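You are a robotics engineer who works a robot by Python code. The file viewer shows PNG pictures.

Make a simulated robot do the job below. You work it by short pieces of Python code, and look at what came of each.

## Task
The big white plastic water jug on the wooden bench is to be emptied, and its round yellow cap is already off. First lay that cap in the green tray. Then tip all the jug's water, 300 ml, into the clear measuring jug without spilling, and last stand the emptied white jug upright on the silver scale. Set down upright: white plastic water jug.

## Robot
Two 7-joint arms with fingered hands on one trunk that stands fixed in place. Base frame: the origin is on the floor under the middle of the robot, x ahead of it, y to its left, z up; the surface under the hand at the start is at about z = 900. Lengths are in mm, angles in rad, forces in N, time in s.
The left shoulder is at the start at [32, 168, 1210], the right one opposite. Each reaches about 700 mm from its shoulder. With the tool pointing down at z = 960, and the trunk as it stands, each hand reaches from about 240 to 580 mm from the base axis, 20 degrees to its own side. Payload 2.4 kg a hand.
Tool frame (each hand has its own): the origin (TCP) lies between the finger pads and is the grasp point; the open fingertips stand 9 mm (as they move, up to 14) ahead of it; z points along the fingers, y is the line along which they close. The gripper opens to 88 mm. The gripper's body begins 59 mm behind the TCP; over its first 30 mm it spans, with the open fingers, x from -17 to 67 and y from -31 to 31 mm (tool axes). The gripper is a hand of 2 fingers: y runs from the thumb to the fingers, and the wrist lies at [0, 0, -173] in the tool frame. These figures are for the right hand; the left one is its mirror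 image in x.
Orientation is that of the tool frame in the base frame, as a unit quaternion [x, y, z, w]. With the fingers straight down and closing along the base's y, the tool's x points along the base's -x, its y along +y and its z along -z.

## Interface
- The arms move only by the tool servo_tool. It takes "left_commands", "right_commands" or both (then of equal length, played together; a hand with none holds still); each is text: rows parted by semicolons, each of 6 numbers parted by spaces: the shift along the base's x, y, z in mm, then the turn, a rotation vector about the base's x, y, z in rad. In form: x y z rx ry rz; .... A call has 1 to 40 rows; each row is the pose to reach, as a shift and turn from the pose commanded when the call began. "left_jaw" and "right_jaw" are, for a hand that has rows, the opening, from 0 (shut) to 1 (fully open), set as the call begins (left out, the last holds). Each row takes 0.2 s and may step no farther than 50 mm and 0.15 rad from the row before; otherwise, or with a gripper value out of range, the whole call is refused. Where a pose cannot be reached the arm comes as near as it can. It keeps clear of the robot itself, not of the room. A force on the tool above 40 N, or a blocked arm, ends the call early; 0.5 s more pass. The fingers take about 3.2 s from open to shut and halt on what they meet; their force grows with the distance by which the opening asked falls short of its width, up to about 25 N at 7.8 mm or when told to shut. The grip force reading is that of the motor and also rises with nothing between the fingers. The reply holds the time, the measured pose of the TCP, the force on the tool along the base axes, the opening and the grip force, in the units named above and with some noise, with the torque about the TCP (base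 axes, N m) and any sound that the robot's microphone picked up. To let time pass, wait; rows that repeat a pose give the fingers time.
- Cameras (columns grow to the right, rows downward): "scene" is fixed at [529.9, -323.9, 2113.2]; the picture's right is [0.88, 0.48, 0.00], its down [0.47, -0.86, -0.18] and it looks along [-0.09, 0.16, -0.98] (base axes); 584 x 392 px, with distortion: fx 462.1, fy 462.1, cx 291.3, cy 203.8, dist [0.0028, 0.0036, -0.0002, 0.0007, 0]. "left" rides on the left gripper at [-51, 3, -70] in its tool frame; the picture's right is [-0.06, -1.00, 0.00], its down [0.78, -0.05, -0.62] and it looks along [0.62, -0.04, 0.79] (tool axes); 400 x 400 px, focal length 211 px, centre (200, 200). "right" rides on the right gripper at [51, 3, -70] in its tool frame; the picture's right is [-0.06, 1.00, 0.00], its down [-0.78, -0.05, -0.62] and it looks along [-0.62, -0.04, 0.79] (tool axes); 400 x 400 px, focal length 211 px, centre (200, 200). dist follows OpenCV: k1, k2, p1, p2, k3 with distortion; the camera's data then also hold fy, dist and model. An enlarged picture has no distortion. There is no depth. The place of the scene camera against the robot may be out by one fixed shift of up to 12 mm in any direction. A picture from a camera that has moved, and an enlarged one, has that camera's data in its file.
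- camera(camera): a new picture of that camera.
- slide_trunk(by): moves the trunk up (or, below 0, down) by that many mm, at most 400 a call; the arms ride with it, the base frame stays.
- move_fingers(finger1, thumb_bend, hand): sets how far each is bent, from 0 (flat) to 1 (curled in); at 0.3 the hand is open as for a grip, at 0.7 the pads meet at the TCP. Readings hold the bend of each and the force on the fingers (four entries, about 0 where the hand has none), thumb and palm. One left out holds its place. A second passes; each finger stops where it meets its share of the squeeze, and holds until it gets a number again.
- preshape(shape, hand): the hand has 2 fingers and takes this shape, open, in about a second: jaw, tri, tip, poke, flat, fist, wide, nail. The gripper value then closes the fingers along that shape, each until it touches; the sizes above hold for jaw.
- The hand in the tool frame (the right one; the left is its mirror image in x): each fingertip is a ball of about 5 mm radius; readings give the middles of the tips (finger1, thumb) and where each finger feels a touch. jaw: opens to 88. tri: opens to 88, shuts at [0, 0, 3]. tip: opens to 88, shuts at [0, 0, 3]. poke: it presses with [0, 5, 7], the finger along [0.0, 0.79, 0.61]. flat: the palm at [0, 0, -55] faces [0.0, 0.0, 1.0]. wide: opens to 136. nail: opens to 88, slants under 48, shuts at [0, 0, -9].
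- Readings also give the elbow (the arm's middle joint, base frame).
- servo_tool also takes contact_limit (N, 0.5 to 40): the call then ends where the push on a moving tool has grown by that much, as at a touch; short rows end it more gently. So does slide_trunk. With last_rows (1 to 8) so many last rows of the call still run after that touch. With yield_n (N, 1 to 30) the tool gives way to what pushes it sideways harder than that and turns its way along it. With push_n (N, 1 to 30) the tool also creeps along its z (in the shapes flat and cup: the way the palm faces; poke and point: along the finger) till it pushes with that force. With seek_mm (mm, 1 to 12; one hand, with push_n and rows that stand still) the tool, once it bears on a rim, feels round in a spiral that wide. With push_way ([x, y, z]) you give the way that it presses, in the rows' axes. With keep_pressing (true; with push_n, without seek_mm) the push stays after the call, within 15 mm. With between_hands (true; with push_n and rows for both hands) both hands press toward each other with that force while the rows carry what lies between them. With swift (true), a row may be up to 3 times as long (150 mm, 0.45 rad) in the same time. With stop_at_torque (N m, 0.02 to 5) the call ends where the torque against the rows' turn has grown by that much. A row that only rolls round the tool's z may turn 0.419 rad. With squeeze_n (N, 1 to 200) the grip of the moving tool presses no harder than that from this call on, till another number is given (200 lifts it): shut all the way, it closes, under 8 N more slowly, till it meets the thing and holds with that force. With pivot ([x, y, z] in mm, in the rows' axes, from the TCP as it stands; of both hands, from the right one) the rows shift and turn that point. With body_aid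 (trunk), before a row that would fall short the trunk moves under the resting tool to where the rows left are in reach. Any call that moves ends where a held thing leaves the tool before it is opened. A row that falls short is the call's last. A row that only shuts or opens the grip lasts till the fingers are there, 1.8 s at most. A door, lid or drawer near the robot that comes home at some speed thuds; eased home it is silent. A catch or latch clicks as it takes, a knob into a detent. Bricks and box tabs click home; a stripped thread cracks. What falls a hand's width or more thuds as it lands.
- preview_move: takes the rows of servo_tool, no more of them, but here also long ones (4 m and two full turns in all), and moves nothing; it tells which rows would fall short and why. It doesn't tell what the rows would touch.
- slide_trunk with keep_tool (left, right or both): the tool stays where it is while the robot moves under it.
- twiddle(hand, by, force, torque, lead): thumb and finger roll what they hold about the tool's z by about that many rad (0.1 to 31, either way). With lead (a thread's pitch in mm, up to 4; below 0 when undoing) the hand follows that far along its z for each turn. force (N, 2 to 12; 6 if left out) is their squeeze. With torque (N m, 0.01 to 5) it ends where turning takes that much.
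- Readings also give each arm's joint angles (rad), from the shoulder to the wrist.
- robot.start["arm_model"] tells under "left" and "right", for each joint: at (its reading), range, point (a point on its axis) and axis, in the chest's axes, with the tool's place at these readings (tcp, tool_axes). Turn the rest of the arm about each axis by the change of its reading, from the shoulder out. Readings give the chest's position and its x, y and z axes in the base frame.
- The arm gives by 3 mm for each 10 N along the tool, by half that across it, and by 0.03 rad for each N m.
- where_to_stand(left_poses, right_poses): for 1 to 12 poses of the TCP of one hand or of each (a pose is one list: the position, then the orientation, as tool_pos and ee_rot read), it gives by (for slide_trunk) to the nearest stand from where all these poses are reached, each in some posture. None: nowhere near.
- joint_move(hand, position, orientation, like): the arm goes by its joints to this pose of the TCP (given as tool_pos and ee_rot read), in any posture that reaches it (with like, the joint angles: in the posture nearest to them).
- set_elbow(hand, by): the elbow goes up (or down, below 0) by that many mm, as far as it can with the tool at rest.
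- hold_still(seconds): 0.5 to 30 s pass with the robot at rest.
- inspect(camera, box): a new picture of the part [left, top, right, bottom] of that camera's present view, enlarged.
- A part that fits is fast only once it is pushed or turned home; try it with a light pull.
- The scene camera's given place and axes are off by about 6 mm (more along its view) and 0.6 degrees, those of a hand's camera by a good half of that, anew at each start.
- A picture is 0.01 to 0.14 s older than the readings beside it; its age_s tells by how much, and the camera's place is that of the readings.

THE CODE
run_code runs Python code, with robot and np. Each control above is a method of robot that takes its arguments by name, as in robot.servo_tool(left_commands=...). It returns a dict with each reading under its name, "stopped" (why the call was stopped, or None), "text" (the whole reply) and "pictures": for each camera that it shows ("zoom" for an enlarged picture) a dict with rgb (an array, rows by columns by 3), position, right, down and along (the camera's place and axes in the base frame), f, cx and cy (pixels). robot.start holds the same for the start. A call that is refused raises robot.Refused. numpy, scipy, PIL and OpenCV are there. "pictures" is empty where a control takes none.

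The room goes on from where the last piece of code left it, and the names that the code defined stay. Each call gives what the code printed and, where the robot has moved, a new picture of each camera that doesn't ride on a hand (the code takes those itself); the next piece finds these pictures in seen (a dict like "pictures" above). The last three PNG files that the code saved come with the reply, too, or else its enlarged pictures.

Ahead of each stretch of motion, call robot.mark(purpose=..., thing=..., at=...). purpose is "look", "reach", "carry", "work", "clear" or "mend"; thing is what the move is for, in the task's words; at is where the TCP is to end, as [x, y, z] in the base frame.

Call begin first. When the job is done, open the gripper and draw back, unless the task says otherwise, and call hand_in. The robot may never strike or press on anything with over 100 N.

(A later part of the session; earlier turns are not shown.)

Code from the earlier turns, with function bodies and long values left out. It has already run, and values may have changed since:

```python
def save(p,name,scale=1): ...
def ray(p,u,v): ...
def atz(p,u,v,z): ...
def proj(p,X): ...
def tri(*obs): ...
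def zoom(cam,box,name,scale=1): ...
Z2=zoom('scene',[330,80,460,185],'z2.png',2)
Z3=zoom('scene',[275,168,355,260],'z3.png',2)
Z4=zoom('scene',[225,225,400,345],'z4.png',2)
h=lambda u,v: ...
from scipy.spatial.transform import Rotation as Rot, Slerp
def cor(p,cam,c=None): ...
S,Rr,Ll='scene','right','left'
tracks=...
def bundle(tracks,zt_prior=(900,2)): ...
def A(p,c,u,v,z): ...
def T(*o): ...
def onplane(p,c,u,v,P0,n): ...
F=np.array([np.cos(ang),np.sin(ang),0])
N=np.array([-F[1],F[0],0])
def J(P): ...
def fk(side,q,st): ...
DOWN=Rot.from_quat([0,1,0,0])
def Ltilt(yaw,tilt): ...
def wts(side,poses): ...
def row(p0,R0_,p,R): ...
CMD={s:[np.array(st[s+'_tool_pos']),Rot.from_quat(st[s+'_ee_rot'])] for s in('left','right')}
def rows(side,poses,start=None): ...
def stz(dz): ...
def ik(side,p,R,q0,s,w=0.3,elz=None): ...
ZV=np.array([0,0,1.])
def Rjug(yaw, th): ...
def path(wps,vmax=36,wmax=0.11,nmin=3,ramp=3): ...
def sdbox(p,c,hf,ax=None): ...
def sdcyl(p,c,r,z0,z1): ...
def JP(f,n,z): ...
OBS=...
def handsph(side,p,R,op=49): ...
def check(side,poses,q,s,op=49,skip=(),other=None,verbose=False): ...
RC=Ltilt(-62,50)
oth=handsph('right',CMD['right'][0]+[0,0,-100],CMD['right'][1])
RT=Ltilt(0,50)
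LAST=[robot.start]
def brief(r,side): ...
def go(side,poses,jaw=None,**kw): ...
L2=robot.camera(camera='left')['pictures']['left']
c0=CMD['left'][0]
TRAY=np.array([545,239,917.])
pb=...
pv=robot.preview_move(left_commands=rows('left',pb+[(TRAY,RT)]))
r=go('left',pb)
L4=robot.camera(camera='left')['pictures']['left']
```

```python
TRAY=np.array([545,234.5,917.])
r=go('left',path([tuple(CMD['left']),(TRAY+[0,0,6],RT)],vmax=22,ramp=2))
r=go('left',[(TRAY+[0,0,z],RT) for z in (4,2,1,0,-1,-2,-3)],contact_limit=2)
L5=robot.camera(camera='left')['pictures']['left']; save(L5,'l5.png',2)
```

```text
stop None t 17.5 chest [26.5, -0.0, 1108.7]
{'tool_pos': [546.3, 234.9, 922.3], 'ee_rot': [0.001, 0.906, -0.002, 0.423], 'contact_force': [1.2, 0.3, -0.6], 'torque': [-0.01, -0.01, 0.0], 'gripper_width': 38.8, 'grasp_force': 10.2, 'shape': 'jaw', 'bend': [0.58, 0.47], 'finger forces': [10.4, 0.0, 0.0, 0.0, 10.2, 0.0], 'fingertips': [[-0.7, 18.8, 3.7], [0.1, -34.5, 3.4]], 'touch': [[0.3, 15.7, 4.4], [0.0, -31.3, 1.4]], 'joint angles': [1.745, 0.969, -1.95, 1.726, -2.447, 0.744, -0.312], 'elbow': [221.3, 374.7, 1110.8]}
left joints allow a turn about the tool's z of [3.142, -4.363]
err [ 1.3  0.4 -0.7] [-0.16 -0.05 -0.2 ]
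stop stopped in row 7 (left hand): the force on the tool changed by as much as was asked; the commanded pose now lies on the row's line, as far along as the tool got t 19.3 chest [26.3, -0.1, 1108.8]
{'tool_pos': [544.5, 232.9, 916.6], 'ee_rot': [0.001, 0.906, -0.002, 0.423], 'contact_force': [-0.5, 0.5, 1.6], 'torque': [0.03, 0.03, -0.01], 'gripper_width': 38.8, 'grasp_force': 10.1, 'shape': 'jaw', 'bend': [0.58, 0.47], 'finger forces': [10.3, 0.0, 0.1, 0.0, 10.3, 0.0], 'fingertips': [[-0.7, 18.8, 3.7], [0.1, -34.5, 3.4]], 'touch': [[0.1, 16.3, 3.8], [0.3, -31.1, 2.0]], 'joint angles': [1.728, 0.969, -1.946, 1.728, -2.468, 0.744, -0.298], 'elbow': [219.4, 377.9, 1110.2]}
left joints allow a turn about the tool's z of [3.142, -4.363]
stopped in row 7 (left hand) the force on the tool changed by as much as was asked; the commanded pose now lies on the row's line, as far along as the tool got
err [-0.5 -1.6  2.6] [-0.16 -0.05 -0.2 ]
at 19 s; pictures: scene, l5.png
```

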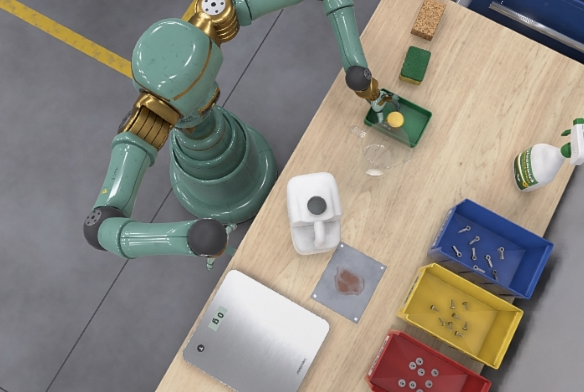

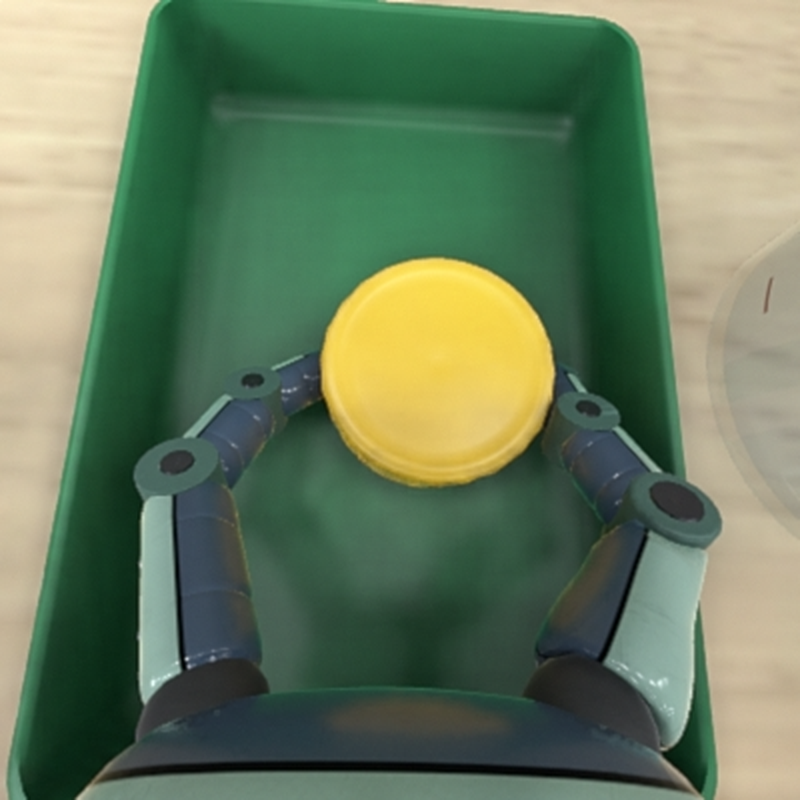

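```python
def Lshake(yaw):
    z=np.array([np.cos(np.radians(yaw)),np.sin(np.radians(yaw)),0]); y=-ZV
    return Rot.from_matrix(np.stack([np.cross(y,z),y,z],1))
LW=np.array([400,330,1125.]); RLW=Lshake(-42)
c0=CMD['left'][0]
pc=path([(c0,RT),(c0+[-30,3,60],RT),(np.array([455,275,1060]),Slerp([0,1],Rot.concatenate([RT,RLW]))(0.35)),(LW,RLW)],wmax=0.13)
print(len(pc)); check('left',pc,r['left_joint angles'],r,op=39)
pv=robot.preview_move(left_commands=rows('left',pc)); print(pv['text'])
if 'every row is in reach' in pv['text']:
    robot.mark(purpose='clear',thing='round yellow cap',at=[float(x) for x in LW])
    r=go('left',[(c0,RT)],jaw=0.76)
    if r['left_gripper_width']>60:
        r=go('left',pc)
        L6=robot.camera(camera='left')['pictures']['left']; save(L6,'l6.png',2)
        Z7=zoom('scene',[330,80,460,185],'z7.png',2)
```

```text
18
{'jug': (222.1, 1, 5), 'mj': (23.2, 0, 1), 'table': (15.9, 0, 0), 'scale': (524.1, 0, 3), 'bins': (226.0, 0, 1), 'sponges': (40.7, 1, 2), 'traywall': (-1.0, 0, 3)}
every row is in reach
left fingertips at the last pose, as now bent (base frame): [[404.0, 328.0, 1106.0], [403.0, 328.0, 1159.0]]
stop None t 20.0 chest [26.3, -0.1, 1108.7]
{'tool_pos': [545.2, 232.6, 915.3], 'ee_rot': [-0.002, 0.907, 0.0, 0.421], 'contact_force': [-0.3, -0.5, -0.5], 'torque': [-0.04, 0.02, 0.01], 'gripper_width': 42.8, 'grasp_force': 0.1, 'shape': 'jaw', 'bend': [0.55, 0.44], 'finger forces': [0.0, 0.0, 0.0, 0.1, 0.0, 0.0], 'fingertips': [[0.9, 22.2, 4.1], [-0.7, -37.4, 2.6]], 'joint angles': [1.724, 0.963, -1.943, 1.726, -2.473, 0.754, -0.288], 'elbow': [218.2, 377.4, 1108.0]}
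left joints allow a turn about the tool's z of [3.142, -4.363]
err [ 0.7 -0.3 -1.3] [-0.1   0.2   0.21]
at 20 s; pictures: scene
```

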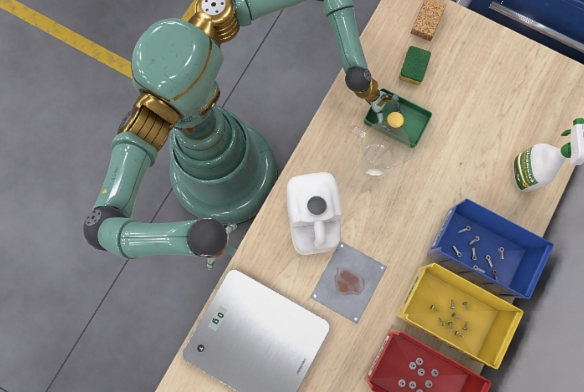

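```python
c=robot.camera(camera='left'); save(c['pictures']['left'],'l5b.png',2); print(c['text'])
r=go('left',pc)
L6=robot.camera(camera='left')['pictures']['left']; save(L6,'l6.png',2)
Z7=zoom('scene',[330,80,460,185],'z7.png',2)
```

```text
taken
stop None t 24.9 chest [26.2, 0.7, 1108.1]
{'tool_pos': [400.2, 330.7, 1125.6], 'ee_rot': [-0.289, 0.648, -0.643, 0.289], 'contact_force': [0.7, -0.5, -0.6], 'torque': [0.0, 0.01, 0.0], 'gripper_width': 66.8, 'grasp_force': 0.1, 'shape': 'jaw', 'bend': [0.39, 0.39], 'finger forces': [0.1, 0.1, 0.0, 0.0, 0.1, 0.0], 'fingertips': [[-0.2, 39.2, 3.3], [0.2, -38.5, 2.7]], 'joint angles': [2.128, 1.775, -1.873, 1.843, -0.276, 0.672, -1.29], 'elbow': [20.0, 437.3, 1084.8]}
left joints allow a turn about the tool's z of [2.094, -4.538]
err [0.2 0.7 0.6] [0.37 0.16 0.24]
at 25 s; pictures: scene, l5b.png, l6.png, z7.png
```

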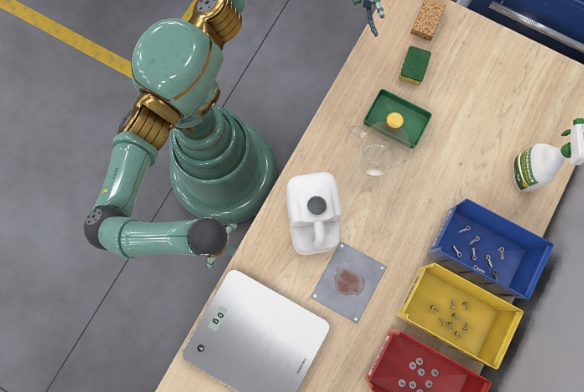

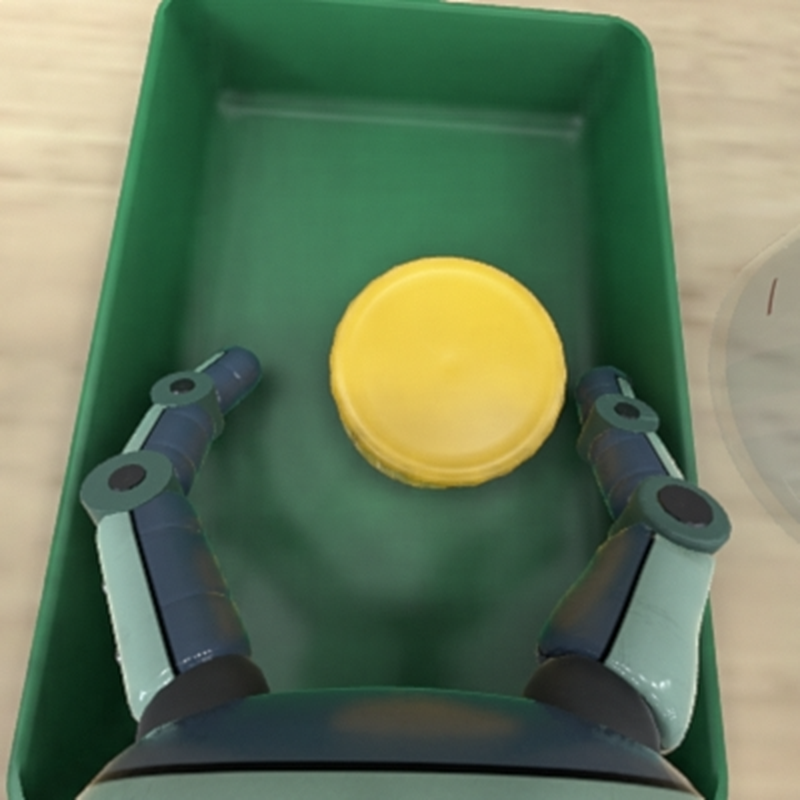

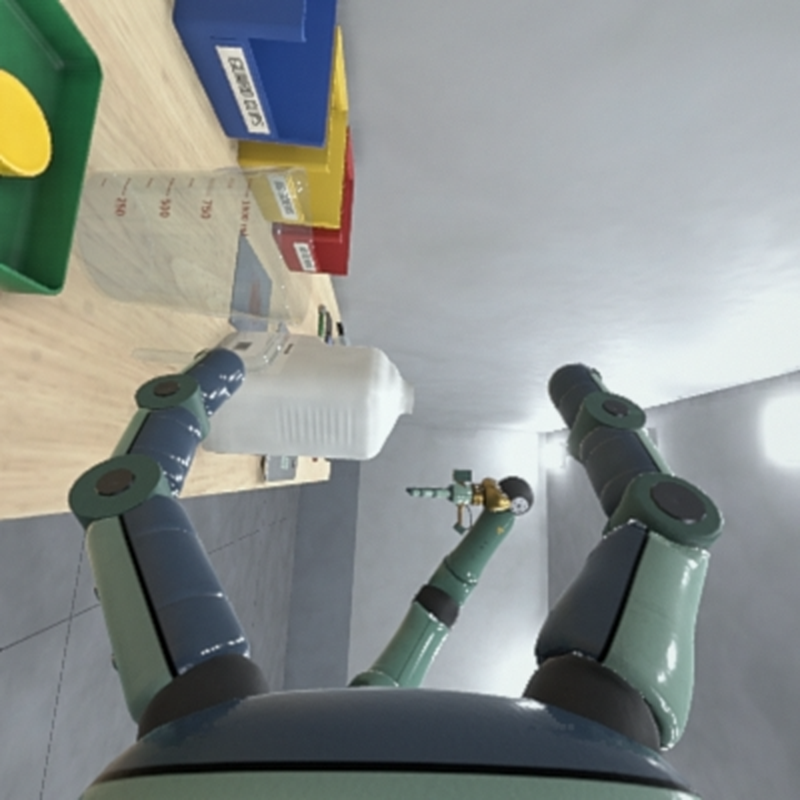

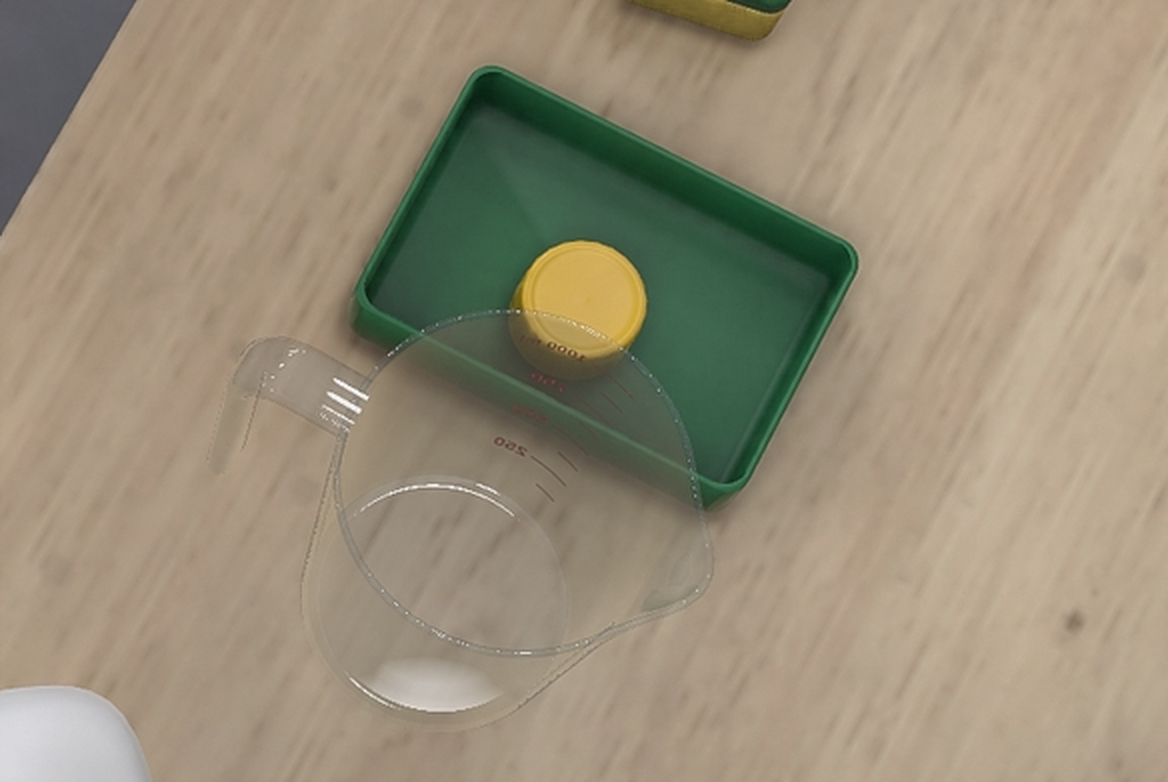

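```python
LZ1=zoom('left',[130,155,220,245],'lz1.png',2)
LZ2=zoom('left',[25,60,175,210],'lz2.png',2)
LZ3=zoom('left',[198,212,272,286],'lz3.png',2)
```

```text
at 25 s; pictures: lz1.png, lz2.png, lz3.png
```

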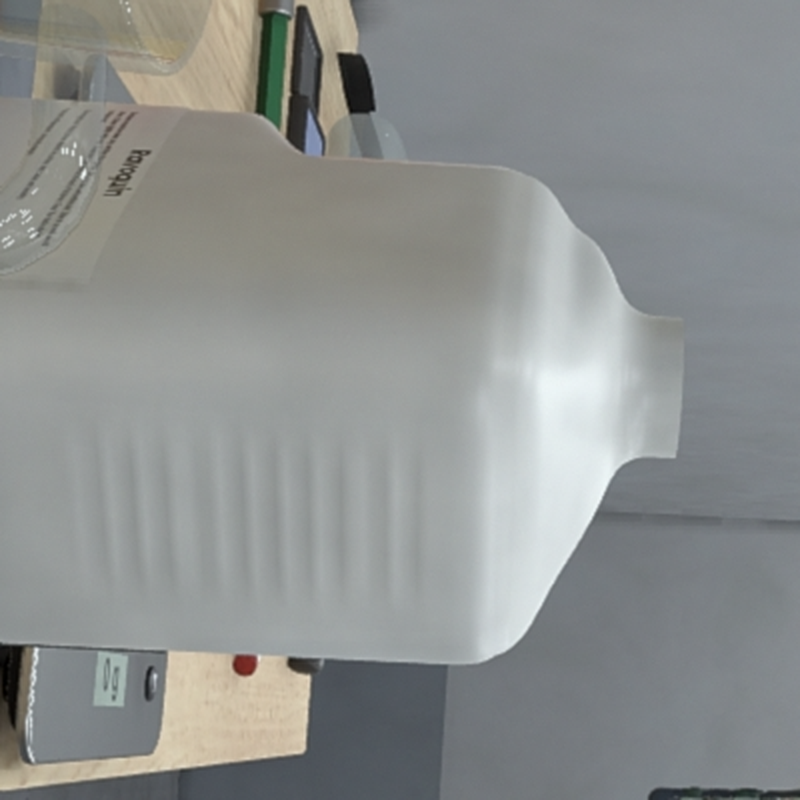

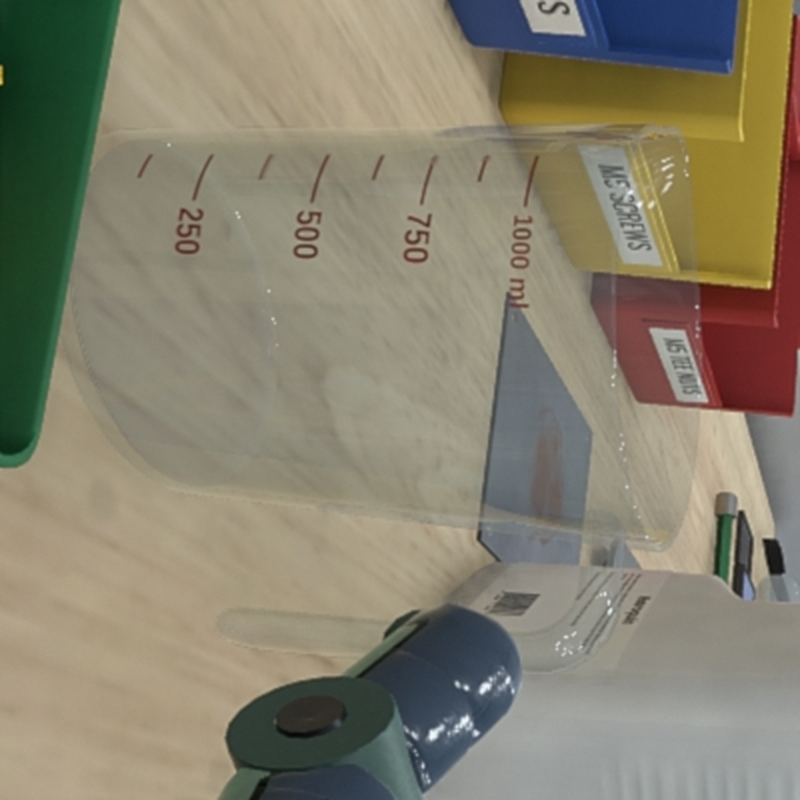

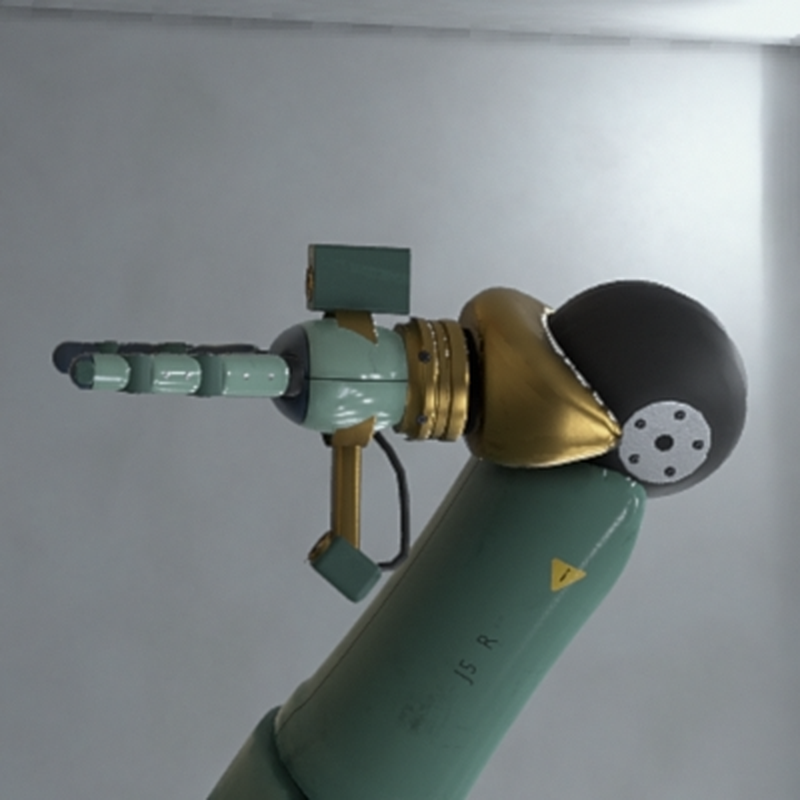

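```python
tracks+=[(None,[(Z3,S,600,317),(LZ1,Ll,680,388)]),
 (None,[(Z2,S,511,446),(L4,Ll,683,365),(LZ2,Ll,189,231)]),
 (None,[(Z2,S,530,414),(L4,Ll,767,328),(LZ2,Ll,308,235)]),
 (None,[(Z2,S,549,383),(LZ2,Ll,417,239)]),
 ('plate',[(Z4,S,766,103),(LZ2,Ll,481,538)]),
 (None,[(Z2,S,858,245),(L4,Ll,263,134)]),(None,[(Z2,S,738,487),(L4,Ll,565,151)])]
tracks[4][1].append((LZ2,Ll,592,434)); tracks[5][1].append((LZ2,Ll,509,293)); tracks[6][1].append((L2,Ll,397,354))
X=bundle(tracks,(900,0.7)); print(X)
M0=X[20]
print('mouth',M0,J(M0),[J(A(Z3,S,*q,M0[2])) for q in [(517,317),(683,317),(588,236)]])
for z in (1044,1048,1052): print('rim',[A(Z2,S,*q,z) for q in [(335,480),(695,480),(520,311),(520,655),(515,483)]],'\n   ',[A(LZ2,Ll,*q,z) for q in [(615,370),(700,370),(660,548)]])
print('mj base',[A(Z2,S,*q,902) for q in [(302,600),(567,603),(435,476),(435,731),(435,603)]])
a=A(Z3,S,385,497,X[19][2]);b=A(Z3,S,798,433,X[19][2]);print('notch',a,b,(a+b)/2)
# silhouette heights
for q,fn in [((485,167),(0,-58)),((580,230),(0,-40)),((620,290),(10,-28)),((645,316),(20,-21)),((470,663),(92,52)),((520,640),(88,48)),((615,470),(28,24)),((255,115),(-45,-58)),((305,155),(0,-58))]:
    o,d=ray(cor(LZ1,Ll),q[0]/2,q[1]/2); P=JP(*fn,0); t=((P-o)[:2]@d[:2])/(d[:2]@d[:2]); print(q,J(o+t*d))
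# finger hubs in the tool frame (left camera, nominal mount)
camT={'position':np.array([-51,3,-70.]),'right':np.array([-0.06,-0.998,0]),'down':np.array([0.784,-0.047,-0.619]),'along':np.array([0.617,-0.037,0.786]),'f':211.2,'cx':200,'cy':200}
def hub(u,v,x):
    o,d=ray(camT,u/2,v/2); return (o+d*(x-o[0])/d[0])[1:]
for nm,ds,md in [('f open',(147,388),(133,474)),('t open',(648,409),(656,493)),('f66',(171,386),(122,479)),('t66',(613,407),(679,503)),('f 18.8',(252,381),(177,461)),('t34.5',(588,408),(676,501))]:
    print(nm,hub(*ds,-7),hub(*md,-8))
```

```text
cost 25.925298132404002 189 maxres 2.1923135598429093
scene [ -4.32 -13.47 -18.69] [ 0.17 -0.1  -0.6 ]
right [-1.55  3.81  5.23] [ 0.41 -0.63  0.26]
left [ 0.78  0.52 -3.  ] [ 0.2  -0.21 -0.07]
zt [899.97 343.56  -0.  ] {'bin': np.float64(1023.2202956904026), 'scale': np.float64(917.8399643074341)}
[[ 583.65 -300.79  902.1 ]
 [ 703.59 -300.4   902.06]
 [ 703.43 -150.5   901.98]
 [ 573.95 -309.83  901.86]
 [ 713.06 -310.19  901.84]
 [ 712.61 -141.22  901.71]
 [ 381.1  -300.68  919.72]
 [ 380.54 -441.31  918.05]
 [ 404.41 -441.75  917.35]
 [ 404.26 -501.93  917.96]
 [ 380.56 -501.8   917.92]
 [ 392.11 -555.51  921.05]
 [1019.65  -95.21 1023.1 ]
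 [1020.43 -243.75 1023.24]
 [ 789.46  -95.4  1023.29]
 [ 788.27 -244.32 1023.3 ]
 [1018.73  -63.54 1023.05]
 [ 789.27 -275.5  1023.27]
 [1019.6  -274.27 1023.28]
 [ 450.43 -188.01 1045.14]
 [ 482.66 -134.87 1157.71]
 [ 548.83  153.76  937.25]
 [ 548.51  155.86  967.66]
 [ 548.48  157.52  995.75]
 [ 573.92 -141.35  902.2 ]
 [ 625.57  288.27  930.86]
 [ 628.26  183.18  930.  ]]
mouth [ 482.66 -134.87 1157.71] [  17.3     0.87 1157.71] [array([  20.32,   21.54, 1157.71]), array([  14.25,  -19.9 , 1157.71]), array([  38.33,    0.59, 1157.71])]
rim [array([ 501.09,   73.25, 1044.  ]), array([ 604.72,  131.14, 1044.  ]), array([ 527.69,  155.23, 1044.  ]), array([ 581.42,   49.92, 1044.  ]), array([ 553.37,  101.27, 1044.  ])] 
    [array([ 524.17,  142.57, 1044.  ]), array([ 581.26,   37.2 , 1044.  ]), array([ 500.43,   73.08, 1044.  ])]
rim [array([ 501.17,   71.82, 1048.  ]), array([ 604.41,  129.49, 1048.  ]), array([ 527.66,  153.5 , 1048.  ]), array([ 581.2 ,   48.58, 1048.  ]), array([ 553.25,   99.74, 1048.  ])] 
    [array([ 516.94,  156.41, 1048.  ]), array([ 571.18,   56.31, 1048.  ]), array([ 494.39,   90.39, 1048.  ])]
rim [array([ 501.24,   70.38, 1052.  ]), array([ 604.1 ,  127.85, 1052.  ]), array([ 527.64,  151.77, 1052.  ]), array([ 580.98,   47.23, 1052.  ]), array([ 553.14,   98.2 , 1052.  ])] 
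    [array([ 509.72,  170.25, 1052.  ]), array([ 561.11,   75.42, 1052.  ]), array([ 488.35,  107.71, 1052.  ])]
mj base [array([509.23,  77.13, 902.  ]), array([595.4 , 123.95, 902.  ]), array([530.27, 143.68, 902.  ]), array([575.08,  56.83, 902.  ]), array([552.75, 100.12, 902.  ])]
notch [ 450.32 -187.89 1045.14] [ 542.43 -115.76 1045.14] [ 496.38 -151.82 1045.14]
(485, 167) [  -0.36  -58.94 1096.25]
(580, 230) [  -0.33  -40.79 1125.08]
(620, 290) [  10.52  -26.84 1137.88]
(645, 316) [  19.16  -22.82 1145.48]
(470, 663) [  92.03   52.04 1101.09]
(520, 640) [  87.2    46.86 1114.53]
(615, 470) [  28.26   24.47 1139.51]
(255, 115) [ -44.05  -55.32 1021.44]
(305, 155) [  -0.51  -59.37 1043.6 ]
f open [ 42.22 -13.94] [ 34.78 -33.23]
t open [-42.87 -13.18] [-34.23 -32.91]
f66 [ 38.68 -13.09] [ 35.72 -34.11]
t66 [-36.69 -13.09] [-36.59 -34.47]
f 18.8 [ 25.98 -10.59] [ 30.26 -30.68]
t34.5 [-32.05 -13.7 ] [-36.35 -34.15]
at 25 s; pictures: none, as the robot has not moved
```

```python
P0=np.array([495.4,-150.3,1044]); MJ=np.array([552.,101.])
G=JP(-50,0,1072); YAW=37.8
PREG=G+95*N+[0,0,30]-8*F
sNow=LAST[0]; qn=np.array(sNow['right_joint angles'])
for elz in (960,990,1020):
    qg,e,pts=ik('right',PREG,Rjug(YAW,0),np.array([0.8,0.9,-0.5,2.0,1.5,-0.5,1.0]),sNow,w=0.01,elz=elz); print(qg,e,pts[3],pts[5])
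qg,e,pts=ik('right',PREG,Rjug(YAW,0),np.array([0.8,0.9,-0.5,2.0,1.5,-0.5,1.0]),sNow,w=0.01,elz=980)
for t in np.linspace(0,1,13):
    p,Rm,pts=fk('right',qn+t*(qg-qn),sNow); C,rr=handsph('right',p,Rot.from_matrix(Rm))
    print(round(t,2),p,pts[3],{k:round(float((f(C)-rr).min())) for k,f in OBS.items() if k in('jug','table','scale','bins')})
```

```text
[ 0.37  0.91  0.2   1.95  1.7  -0.77  1.08] 6.383031262556038e-07 [ 112.85 -383.72  960.  ] [ 318.59 -360.17 1101.95]
[ 0.33  1.07  0.12  1.95  1.85 -0.6   1.02] 9.72017253109858e-07 [  98.4  -405.07  990.  ] [ 318.59 -360.17 1101.95]
[ 0.3   1.21  0.04  1.95  2.03 -0.46  0.92] 1.6491228544211282e-06 [  88.81 -419.49 1020.  ] [ 318.59 -360.16 1101.95]
0.0 [ 349.23 -307.37 1174.73] [ 142.98 -387.24 1229.  ] {'jug': 123, 'table': 265, 'scale': 246, 'bins': 424}
0.08 [ 365.41 -230.97 1163.45] [ 162.22 -386.15 1212.46] {'jug': 82, 'table': 238, 'scale': 227, 'bins': 388}
0.17 [ 365.86 -162.93 1174.56] [ 178.18 -385.49 1192.65] {'jug': 50, 'table': 235, 'scale': 258, 'bins': 380}
0.25 [ 361.35 -115.63 1205.84] [ 190.31 -385.26 1170.19] {'jug': 29, 'table': 257, 'scale': 310, 'bins': 390}
0.33 [ 362.75  -95.75 1247.92] [ 198.2  -385.48 1145.8 ] {'jug': 62, 'table': 296, 'scale': 310, 'bins': 397}
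0.42 [ 376.76 -102.98 1287.44] [ 201.54 -386.11 1120.28] {'jug': 97, 'table': 299, 'scale': 288, 'bins': 384}
0.5 [ 403.73 -130.81 1311.55] [ 200.16 -387.15 1094.45] {'jug': 97, 'table': 277, 'scale': 265, 'bins': 375}
0.58 [ 438.13 -169.06 1312.19] [ 194.05 -388.55 1069.18] {'jug': 93, 'table': 256, 'scale': 242, 'bins': 369}
0.67 [ 471.11 -207.13 1288.3 ] [ 183.34 -390.26 1045.32] {'jug': 85, 'table': 235, 'scale': 219, 'bins': 360}
0.75 [ 493.82 -236.8  1245.44] [ 168.32 -392.22 1023.73] {'jug': 64, 'table': 214, 'scale': 197, 'bins': 329}
0.83 [ 499.94 -253.91 1193.38] [ 149.43 -394.36 1005.19] {'jug': 48, 'table': 196, 'scale': 177, 'bins': 292}
0.92 [ 486.85 -258.58 1142.72] [ 127.27 -396.6   990.41] {'jug': 26, 'table': 179, 'scale': 160, 'bins': 265}
1.0 [ 455.37 -254.16 1102.  ] [ 102.57 -398.87  980.  ] {'jug': 29, 'table': 167, 'scale': 150, 'bins': 270}
at 25 s; pictures: none, as the robot has not moved
```

```python
CMD['right']=[np.array(sNow['right_tool_pos']),Rot.from_quat(sNow['right_ee_rot'])]
def Rup(yaw,tilt,roll):
    ax=Rot.from_euler('z',yaw,degrees=True).apply([0,-1,0])
    return Rot.from_rotvec(ax*np.radians(tilt))*DOWN*Rot.from_euler('z',roll,degrees=True)
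for yaw,tilt,roll in [(35,60,0),(38,70,10)]:
    P1=np.array([415,-280,1140.]); R1_=Rup(yaw,tilt,roll)
    pd=path([tuple(CMD['right']),(P1,R1_)],wmax=0.13)
    q1=check('right',pd,qn,sNow); print(len(pd),q1,fk('right',q1,sNow)[2][3])
    print(robot.preview_move(right_commands=rows('right',pd))['text'])
    for t in np.linspace(0,1,9):
        p,Rm,pts=fk('right',q1+t*(qg-q1),sNow); C,rr=handsph('right',p,Rot.from_matrix(Rm))
        print(round(t,2),p,{k:round(float((f(C)-rr).min())) for k,f in OBS.items() if k in('jug',)})
```

```text
{'jug': (68.0, 11, 0), 'mj': (322.6, 11, 0), 'table': (207.6, 11, 1), 'scale': (189.0, 11, 1), 'bins': (330.7, 11, 1), 'sponges': (597.2, 11, 0), 'traywall': (478.5, 11, 0)}
12 [ 2.47  1.54 -1.94  1.93 -1.18  0.94  1.97] [  73.33 -435.59 1125.29]
every row is in reach
right fingertips at the last pose, as now bent (base frame): [[406.0, -237.0, 1163.0], [428.0, -320.0, 1114.0]]
0.0 [ 415. -280. 1140.] {'jug': 68}
0.12 [ 412.09 -218.87 1185.07] {'jug': 58}
0.25 [ 411.63 -182.09 1231.94] {'jug': 52}
0.38 [ 422.1  -174.16 1267.81] {'jug': 64}
0.5 [ 445.4  -189.23 1278.61] {'jug': 69}
0.62 [ 473.2  -214.12 1256.77] {'jug': 56}
0.75 [ 490.78 -235.63 1207.81] {'jug': 37}
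0.88 [ 485.94 -247.74 1149.33] {'jug': 18}
1.0 [ 455.37 -254.16 1102.  ] {'jug': 29}
{'jug': (77.0, 12, 0), 'mj': (332.0, 12, 0), 'table': (198.2, 12, 1), 'scale': (180.5, 12, 1), 'bins': (329.3, 12, 1), 'sponges': (607.5, 12, 0), 'traywall': (489.6, 12, 0)}
13 [ 2.46  1.61 -1.99  1.95 -1.04  0.76  2.  ] [  59.71 -437.42 1108.97]
every row is in reach
right fingertips at the last pose, as now bent (base frame): [[407.0, -244.0, 1174.0], [427.0, -312.0, 1105.0]]
0.0 [ 415. -280. 1140.] {'jug': 77}
0.12 [ 416.31 -236.23 1189.73] {'jug': 67}
0.25 [ 421.96 -208.41 1233.12] {'jug': 56}
0.38 [ 435.9  -200.19 1260.97] {'jug': 63}
0.5 [ 457.8  -208.02 1264.55] {'jug': 63}
0.62 [ 480.44 -223.13 1240.55] {'jug': 48}
0.75 [ 492.52 -236.85 1195.29] {'jug': 33}
0.88 [ 484.95 -245.93 1143.61] {'jug': 15}
1.0 [ 455.37 -254.16 1102.  ] {'jug': 29}
at 25 s; pictures: scene
```

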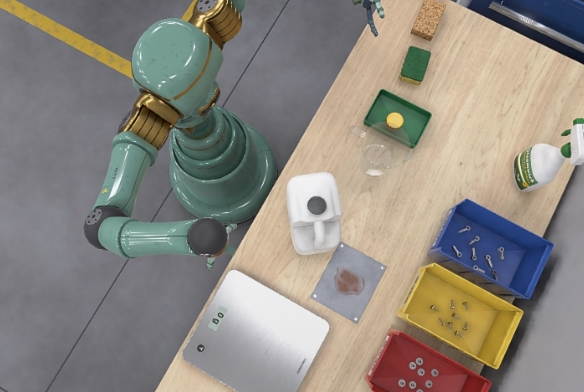

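```python
P1=np.array([452,-302,1120.]); R1_=Rup(24,83,0)
PREG=np.array([458,-275,1105.]); RPRE=Rjug(30,0)
pd=path([tuple(CMD['right']),(P1,R1_)],wmax=0.13)
q1=check('right',pd,qn,sNow); print(len(pd),q1,fk('right',q1,sNow)[2][3])
print(robot.preview_move(right_commands=rows('right',pd))['text'])
qg,e,pts=ik('right',PREG,RPRE,np.array([0.8,0.9,-0.5,2.0,1.5,-0.5,1.0]),sNow,w=0.01,elz=995); print(qg,pts[3])
for t in np.linspace(0,1,9):
    p,Rm,pts=fk('right',q1+t*(qg-q1),sNow); C,rr=handsph('right',p,Rot.from_matrix(Rm),op=30)
    print(round(t,2),p,{k:round(float((f(C)-rr).min())) for k,f in OBS.items() if k in('jug',)})
```

```text
{'jug': (67.9, 14, 0), 'mj': (323.3, 14, 0), 'table': (164.7, 14, 8), 'scale': (146.5, 14, 8), 'bins': (286.3, 14, 1), 'sponges': (606.1, 14, 0), 'traywall': (483.9, 14, 0)}
15 [ 2.39  1.64 -2.13  2.   -1.4   0.29  1.85] [  56.29 -437.54 1100.03]
every row is in reach
right fingertips at the last pose, as now bent (base frame): [[439.0, -259.0, 1140.0], [471.0, -343.0, 1100.0]]
[ 0.25  1.1   0.19  1.99  1.64 -0.52  1.23] [  87.61 -409.71  995.  ]
0.0 [ 452. -302. 1120.] {'jug': 83}
0.12 [ 454.33 -271.43 1155.76] {'jug': 70}
0.25 [ 459.91 -247.13 1185.38] {'jug': 75}
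0.38 [ 468.94 -233.69 1203.32] {'jug': 65}
0.5 [ 480.25 -231.59 1205.2 ] {'jug': 55}
0.62 [ 489.95 -237.69 1189.97] {'jug': 46}
0.75 [ 492.25 -247.8  1161.88] {'jug': 43}
0.88 [ 482.24 -259.8  1130.03] {'jug': 45}
1.0 [ 458. -275. 1105.] {'jug': 55}
at 25 s; pictures: scene
```

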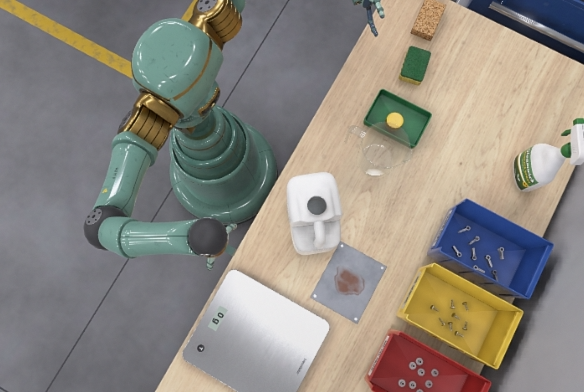

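```python
robot.mark(purpose='reach',thing='white plastic water jug',at=[float(x) for x in G-42*N])
r=go('right',pd,jaw=0.55)
q1=np.array(r['right_joint angles']); cl=[]
for t in np.linspace(0,1,17):
    p,Rm,pts=fk('right',q1+t*(qg-q1),r); C,rr=handsph('right',p,Rot.from_matrix(Rm),op=33)
    cl.append(float((OBS['jug'](C)-rr).min())); 
    if int(t*16)%2==0: print(round(t,2),p,round(cl[-1]))
```

```text
stop None t 28.7 chest [25.7, 0.4, 1108.1]
{'tool_pos': [451.9, -301.5, 1121.2], 'ee_rot': [0.001, 0.749, 0.27, 0.605], 'contact_force': [-0.2, 0.6, -0.9], 'torque': [0.02, 0.0, -0.05], 'gripper_width': 48.0, 'grasp_force': 0.0, 'shape': 'jaw', 'bend': [0.48, 0.48], 'finger forces': [0.1, 0.0, 0.0, 0.1, 0.0, 0.1], 'fingertips': [[-0.2, 29.1, 3.4], [0.1, -29.6, 3.3]], 'joint angles': [2.279, 1.642, -2.014, 2.018, -1.428, 0.293, 1.885], 'elbow': [55.9, -439.3, 1096.0]}
right joints allow a turn about the tool's z of [1.047, -4.887]
err [-0.1  0.5  1.2] [ 0.11  0.06 -0.04]
0.0 [ 447.89 -300.22 1123.8 ] 79
0.12 [ 450.33 -268.01 1158.27] 68
0.25 [ 455.8  -244.04 1187.31] 73
0.38 [ 464.93 -232.27 1205.13] 63
0.5 [ 476.68 -232.28 1206.93] 55
0.62 [ 487.05 -240.05 1191.42] 47
0.75 [ 490.1  -250.76 1162.84] 43
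0.88 [ 480.86 -262.02 1130.46] 44
1.0 [ 457.48 -275.31 1105.09] 53
at 29 s; pictures: scene
```

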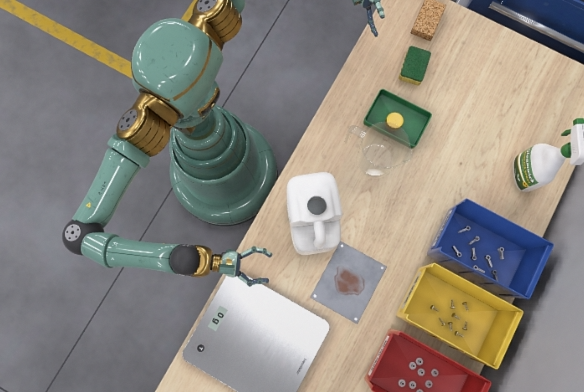

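```python
R2=robot.camera(camera='right')['pictures']['right']; save(R2,'r2.png',2)
r=robot.joint_move(hand='right',position=[float(x) for x in PREG],orientation=[float(x) for x in RPRE.as_quat()],like=[float(x) for x in qg]); LAST[0]=r
brief(r,'right'); CMD['right']=[PREG.copy(),RPRE]
R3=robot.camera(camera='right')['pictures']['right']; save(R3,'r3.png',2)
Z8=zoom('scene',[215,205,345,295],'z8.png',2)
```

```text
stop None t 32.8 chest [26.6, 1.0, 1100.0]
{'tool_pos': [459.2, -274.9, 1104.5], 'ee_rot': [0.674, 0.186, 0.692, -0.18], 'contact_force': [0.2, 0.5, 0.6], 'torque': [-0.01, 0.01, 0.02], 'gripper_width': 48.0, 'grasp_force': 0.1, 'shape': 'jaw', 'bend': [0.48, 0.48], 'finger forces': [0.0, 0.1, 0.0, 0.0, 0.1, 0.0], 'fingertips': [[-0.2, 29.1, 3.4], [0.1, -29.6, 3.3]], 'joint angles': [1.834, 1.587, -1.723, 2.011, 0.101, 0.098, 3.032], 'elbow': [67.7, -438.7, 1095.8]}
at 33 s; pictures: scene, r2.png, r3.png, z8.png
```

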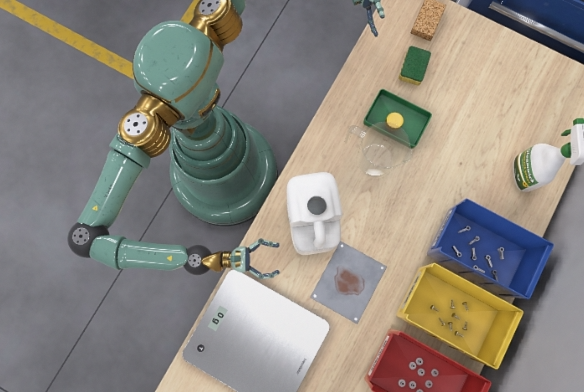

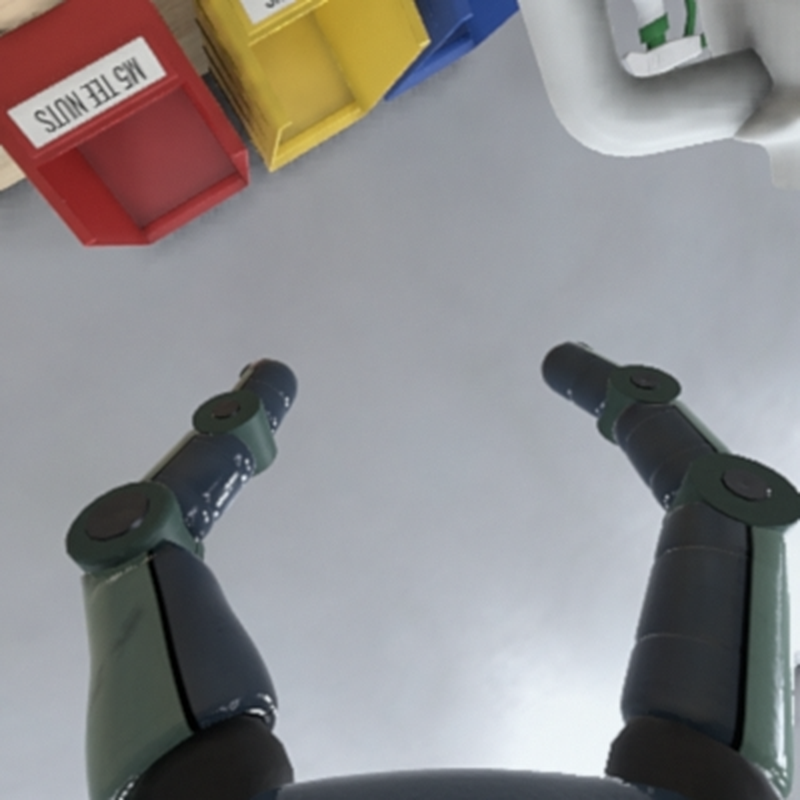

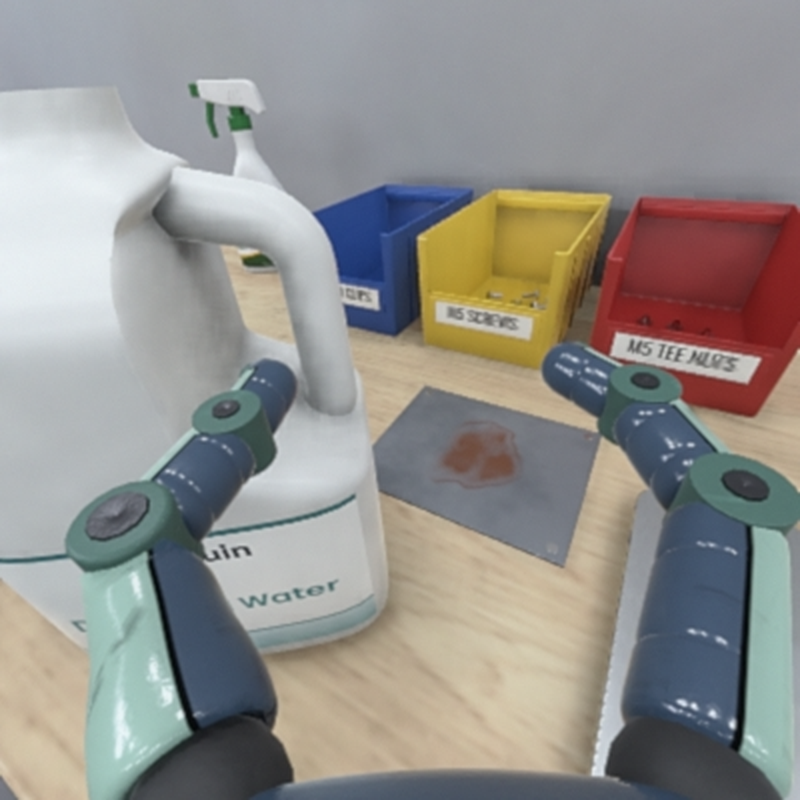

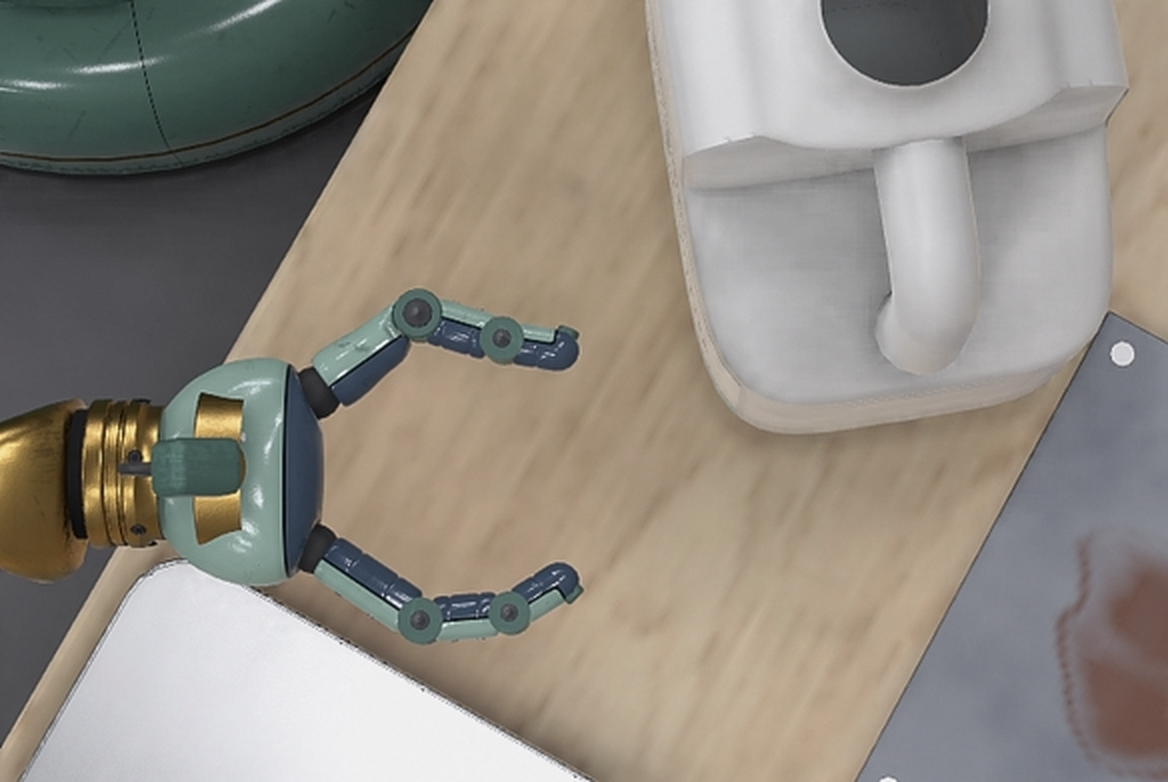

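```python
RZ7=zoom('right',[30,30,230,230],'rz7.png',2)
pt=np.array(r['right_tool_pos']); Rt=Rot.from_quat(r['right_ee_rot'])
for nm,q,dz in [('ttip',(560,350),0),('ftip',(560,582),0),('tpip',(418,313),7),('fpip',(420,621),7),('tdip',(502,339),6),('fdip',(508,612),6),('tmcp',(317,393),0),('fmcp',(317,547),0),('palm',(324,470),0)]:
    print(nm,Rt.inv().apply(A(Z8,S,*q,pt[2]+dz)-pt))
tracks[24][1].append((R3,Rr,425,386)); tracks[5][1].append((R3,Rr,600,434)); tracks[4][1].append((R3,Rr,563,563))
print(2*proj(cor(R3,Rr),X[[3,4,5,24,12,13,14,15,16,17,18]]))
print(2*proj(cor(R2,Rr),X[[12,13,14,15,16,17,18]]))
```

```text
ttip [  0.38 -29.91   2.88]
ftip [-0.48 28.97  2.36]
tpip [  8.32 -39.09 -32.88]
fpip [  7.16  38.55 -32.56]
tdip [  6.74 -32.26 -11.57]
fdip [  5.7   36.58 -10.49]
tmcp [  1.62 -19.77 -59.37]
fmcp [  1.04  19.3  -59.28]
palm [  1.29  -0.14 -57.54]
[[563.31 562.17]
 [603.16 431.7 ]
 [426.11 383.71]
 [346.43 472.14]
 [496.54 190.48]
 [612.05 195.64]
 [418.37 236.14]
 [569.17 252.3 ]
 [474.88 189.65]
 [608.06 256.03]
 [639.28 197.03]]
[[367.48 114.75]
 [272.68 171.72]
 [430.59  39.37]
 [281.14 127.27]
 [387.37 102.69]
 [248.46 146.77]
 [252.74 183.61]]
at 33 s; pictures: rz7.png
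```

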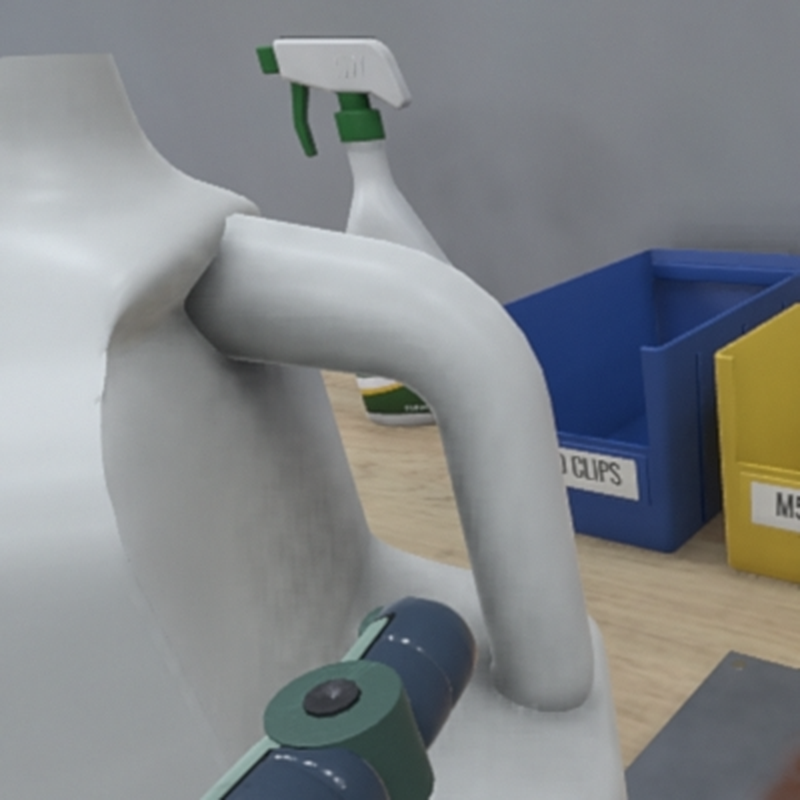

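```python
tracks[24][1].pop(); tracks[5][1].pop(); tracks[4][1].pop()
tracks[5][1].append((R3,Rr,425,386)); tracks[4][1].append((R3,Rr,601,434)); tracks[3][1].append((R3,Rr,563,563))
tracks[12][1].append((R3,Rr,495,190)); tracks[13][1].extend([(R3,Rr,612,195),(R2,Rr,271,172)]); tracks[14][1].extend([(R3,Rr,418,235),(R2,Rr,430,41)])
tracks[16][1].extend([(R3,Rr,474,189),(R2,Rr,385,102)]); tracks[18][1].extend([(R3,Rr,639,197),(R2,Rr,250,184)])
X=bundle(tracks,(900,0.7)); print(X[[19,20]])
for nm,q,dz in [('ttip',(560,350),0),('ftip',(560,582),0)]: print(nm,Rt.inv().apply(A(Z8,S,*q,pt[2]+dz)-pt))
for nm,q,x in [('fdip',(645,380),6),('fpip',(745,484),7),('tdip',(226,409),6),('tpip',(117,515),7)]:
    print(nm,Rt.inv().apply(onplane(R3,Rr,*q,pt+Rt.apply([x,0,0]),Rt.apply([1,0,0]))-pt))
print('scene handle',[J(A(Z8,S,*q,z)) for q,z in [((873,152),1120),((966,141),1120),((890,290),1110),((982,290),1110),((925,375),1100),((875,330),1030)]])
print('inner',[J(onplane(RZ7,Rr,*q,P0,N))[[0,2]] for q in [(235,360),(330,370),(400,380),(437,420),(455,500),(475,580),(493,670)]])
print('outer',[J(onplane(RZ7,Rr,*q,P0,N))[[0,2]] for q in [(230,215),(350,233),(450,265),(510,315),(545,380),(568,500),(585,600),(593,680)]])
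print('R2',[J(onplane(R2,Rr,*q,P0,N))[[0,2]] for q in [(607,0),(620,60),(650,77),(740,52),(518,0),(548,100),(590,148),(640,156),(735,137)]])
print('mouth rear',J(onplane(RZ7,Rr,112,55,P0,N)))
print('side',[J(onplane(RZ7,Rr,*q,P0+58*N,N))[[0,2]] for q in [(103,400),(120,560),(222,765)]])
```

```text
cost 32.892277354075276 213 maxres 2.59608167149596
scene [ -7.78  -8.63 -15.17] [ 0.41  0.07 -0.57]
right [-2.11  2.96  6.49] [ 0.39 -0.49  0.41]
left [ 0.68  1.01 -3.08] [ 0.19 -0.23 -0.08]
zt [899.92 343.41  -0.  ] {'bin': np.float64(1023.8689117537295), 'scale': np.float64(918.343228744915)}
[[ 450.08 -188.24 1045.59]
 [ 482.21 -135.8  1157.45]]
ttip [  0.39 -29.83   2.37]
ftip [-0.47 28.83  1.8 ]
fdip [  6.    33.02 -17.42]
fpip [  7.    33.88 -38.08]
tdip [  6.   -29.33 -18.47]
tpip [  7.   -35.09 -38.19]
scene handle [array([ -10.84,   12.46, 1120.  ]), array([ -11.49,  -11.35, 1120.  ]), array([ -45.17,   12.95, 1110.  ]), array([ -48.58,  -10.25, 1110.  ]), array([ -67.03,    6.76, 1100.  ]), array([ -47.08,   13.07, 1030.  ])]
inner [array([  -2.89, 1105.7 ]), array([ -19.35, 1102.27]), array([ -31.78, 1099.15]), array([ -36.99, 1090.7 ]), array([ -36.85, 1073.38]), array([ -37.13, 1053.77]), array([ -36.43, 1028.58])]
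outer [array([ -10.58, 1129.21]), array([ -29.61, 1124.95]), array([ -45.66, 1118.48]), array([ -54.87, 1109.05]), array([ -59.56, 1096.42]), array([ -60.58, 1070.58]), array([ -61.09, 1045.18]), array([ -60.17, 1021.84])]
R2 [array([ -37.19, 1081.26]), array([ -37.19, 1098.11]), array([ -30.07, 1107.18]), array([  -6.3 , 1113.27]), array([ -60.82, 1067.29]), array([ -60.67, 1097.69]), array([ -51.95, 1118.9 ]), array([ -37.43, 1129.22]), array([  -9.94, 1136.9 ])]
mouth rear [  -1.08   -0.   1151.88]
side [array([  -7.06, 1116.4 ]), array([   0.38, 1094.69]), array([   0.84, 1055.98])]
at 33 s; pictures: none, as the robot has not moved
```

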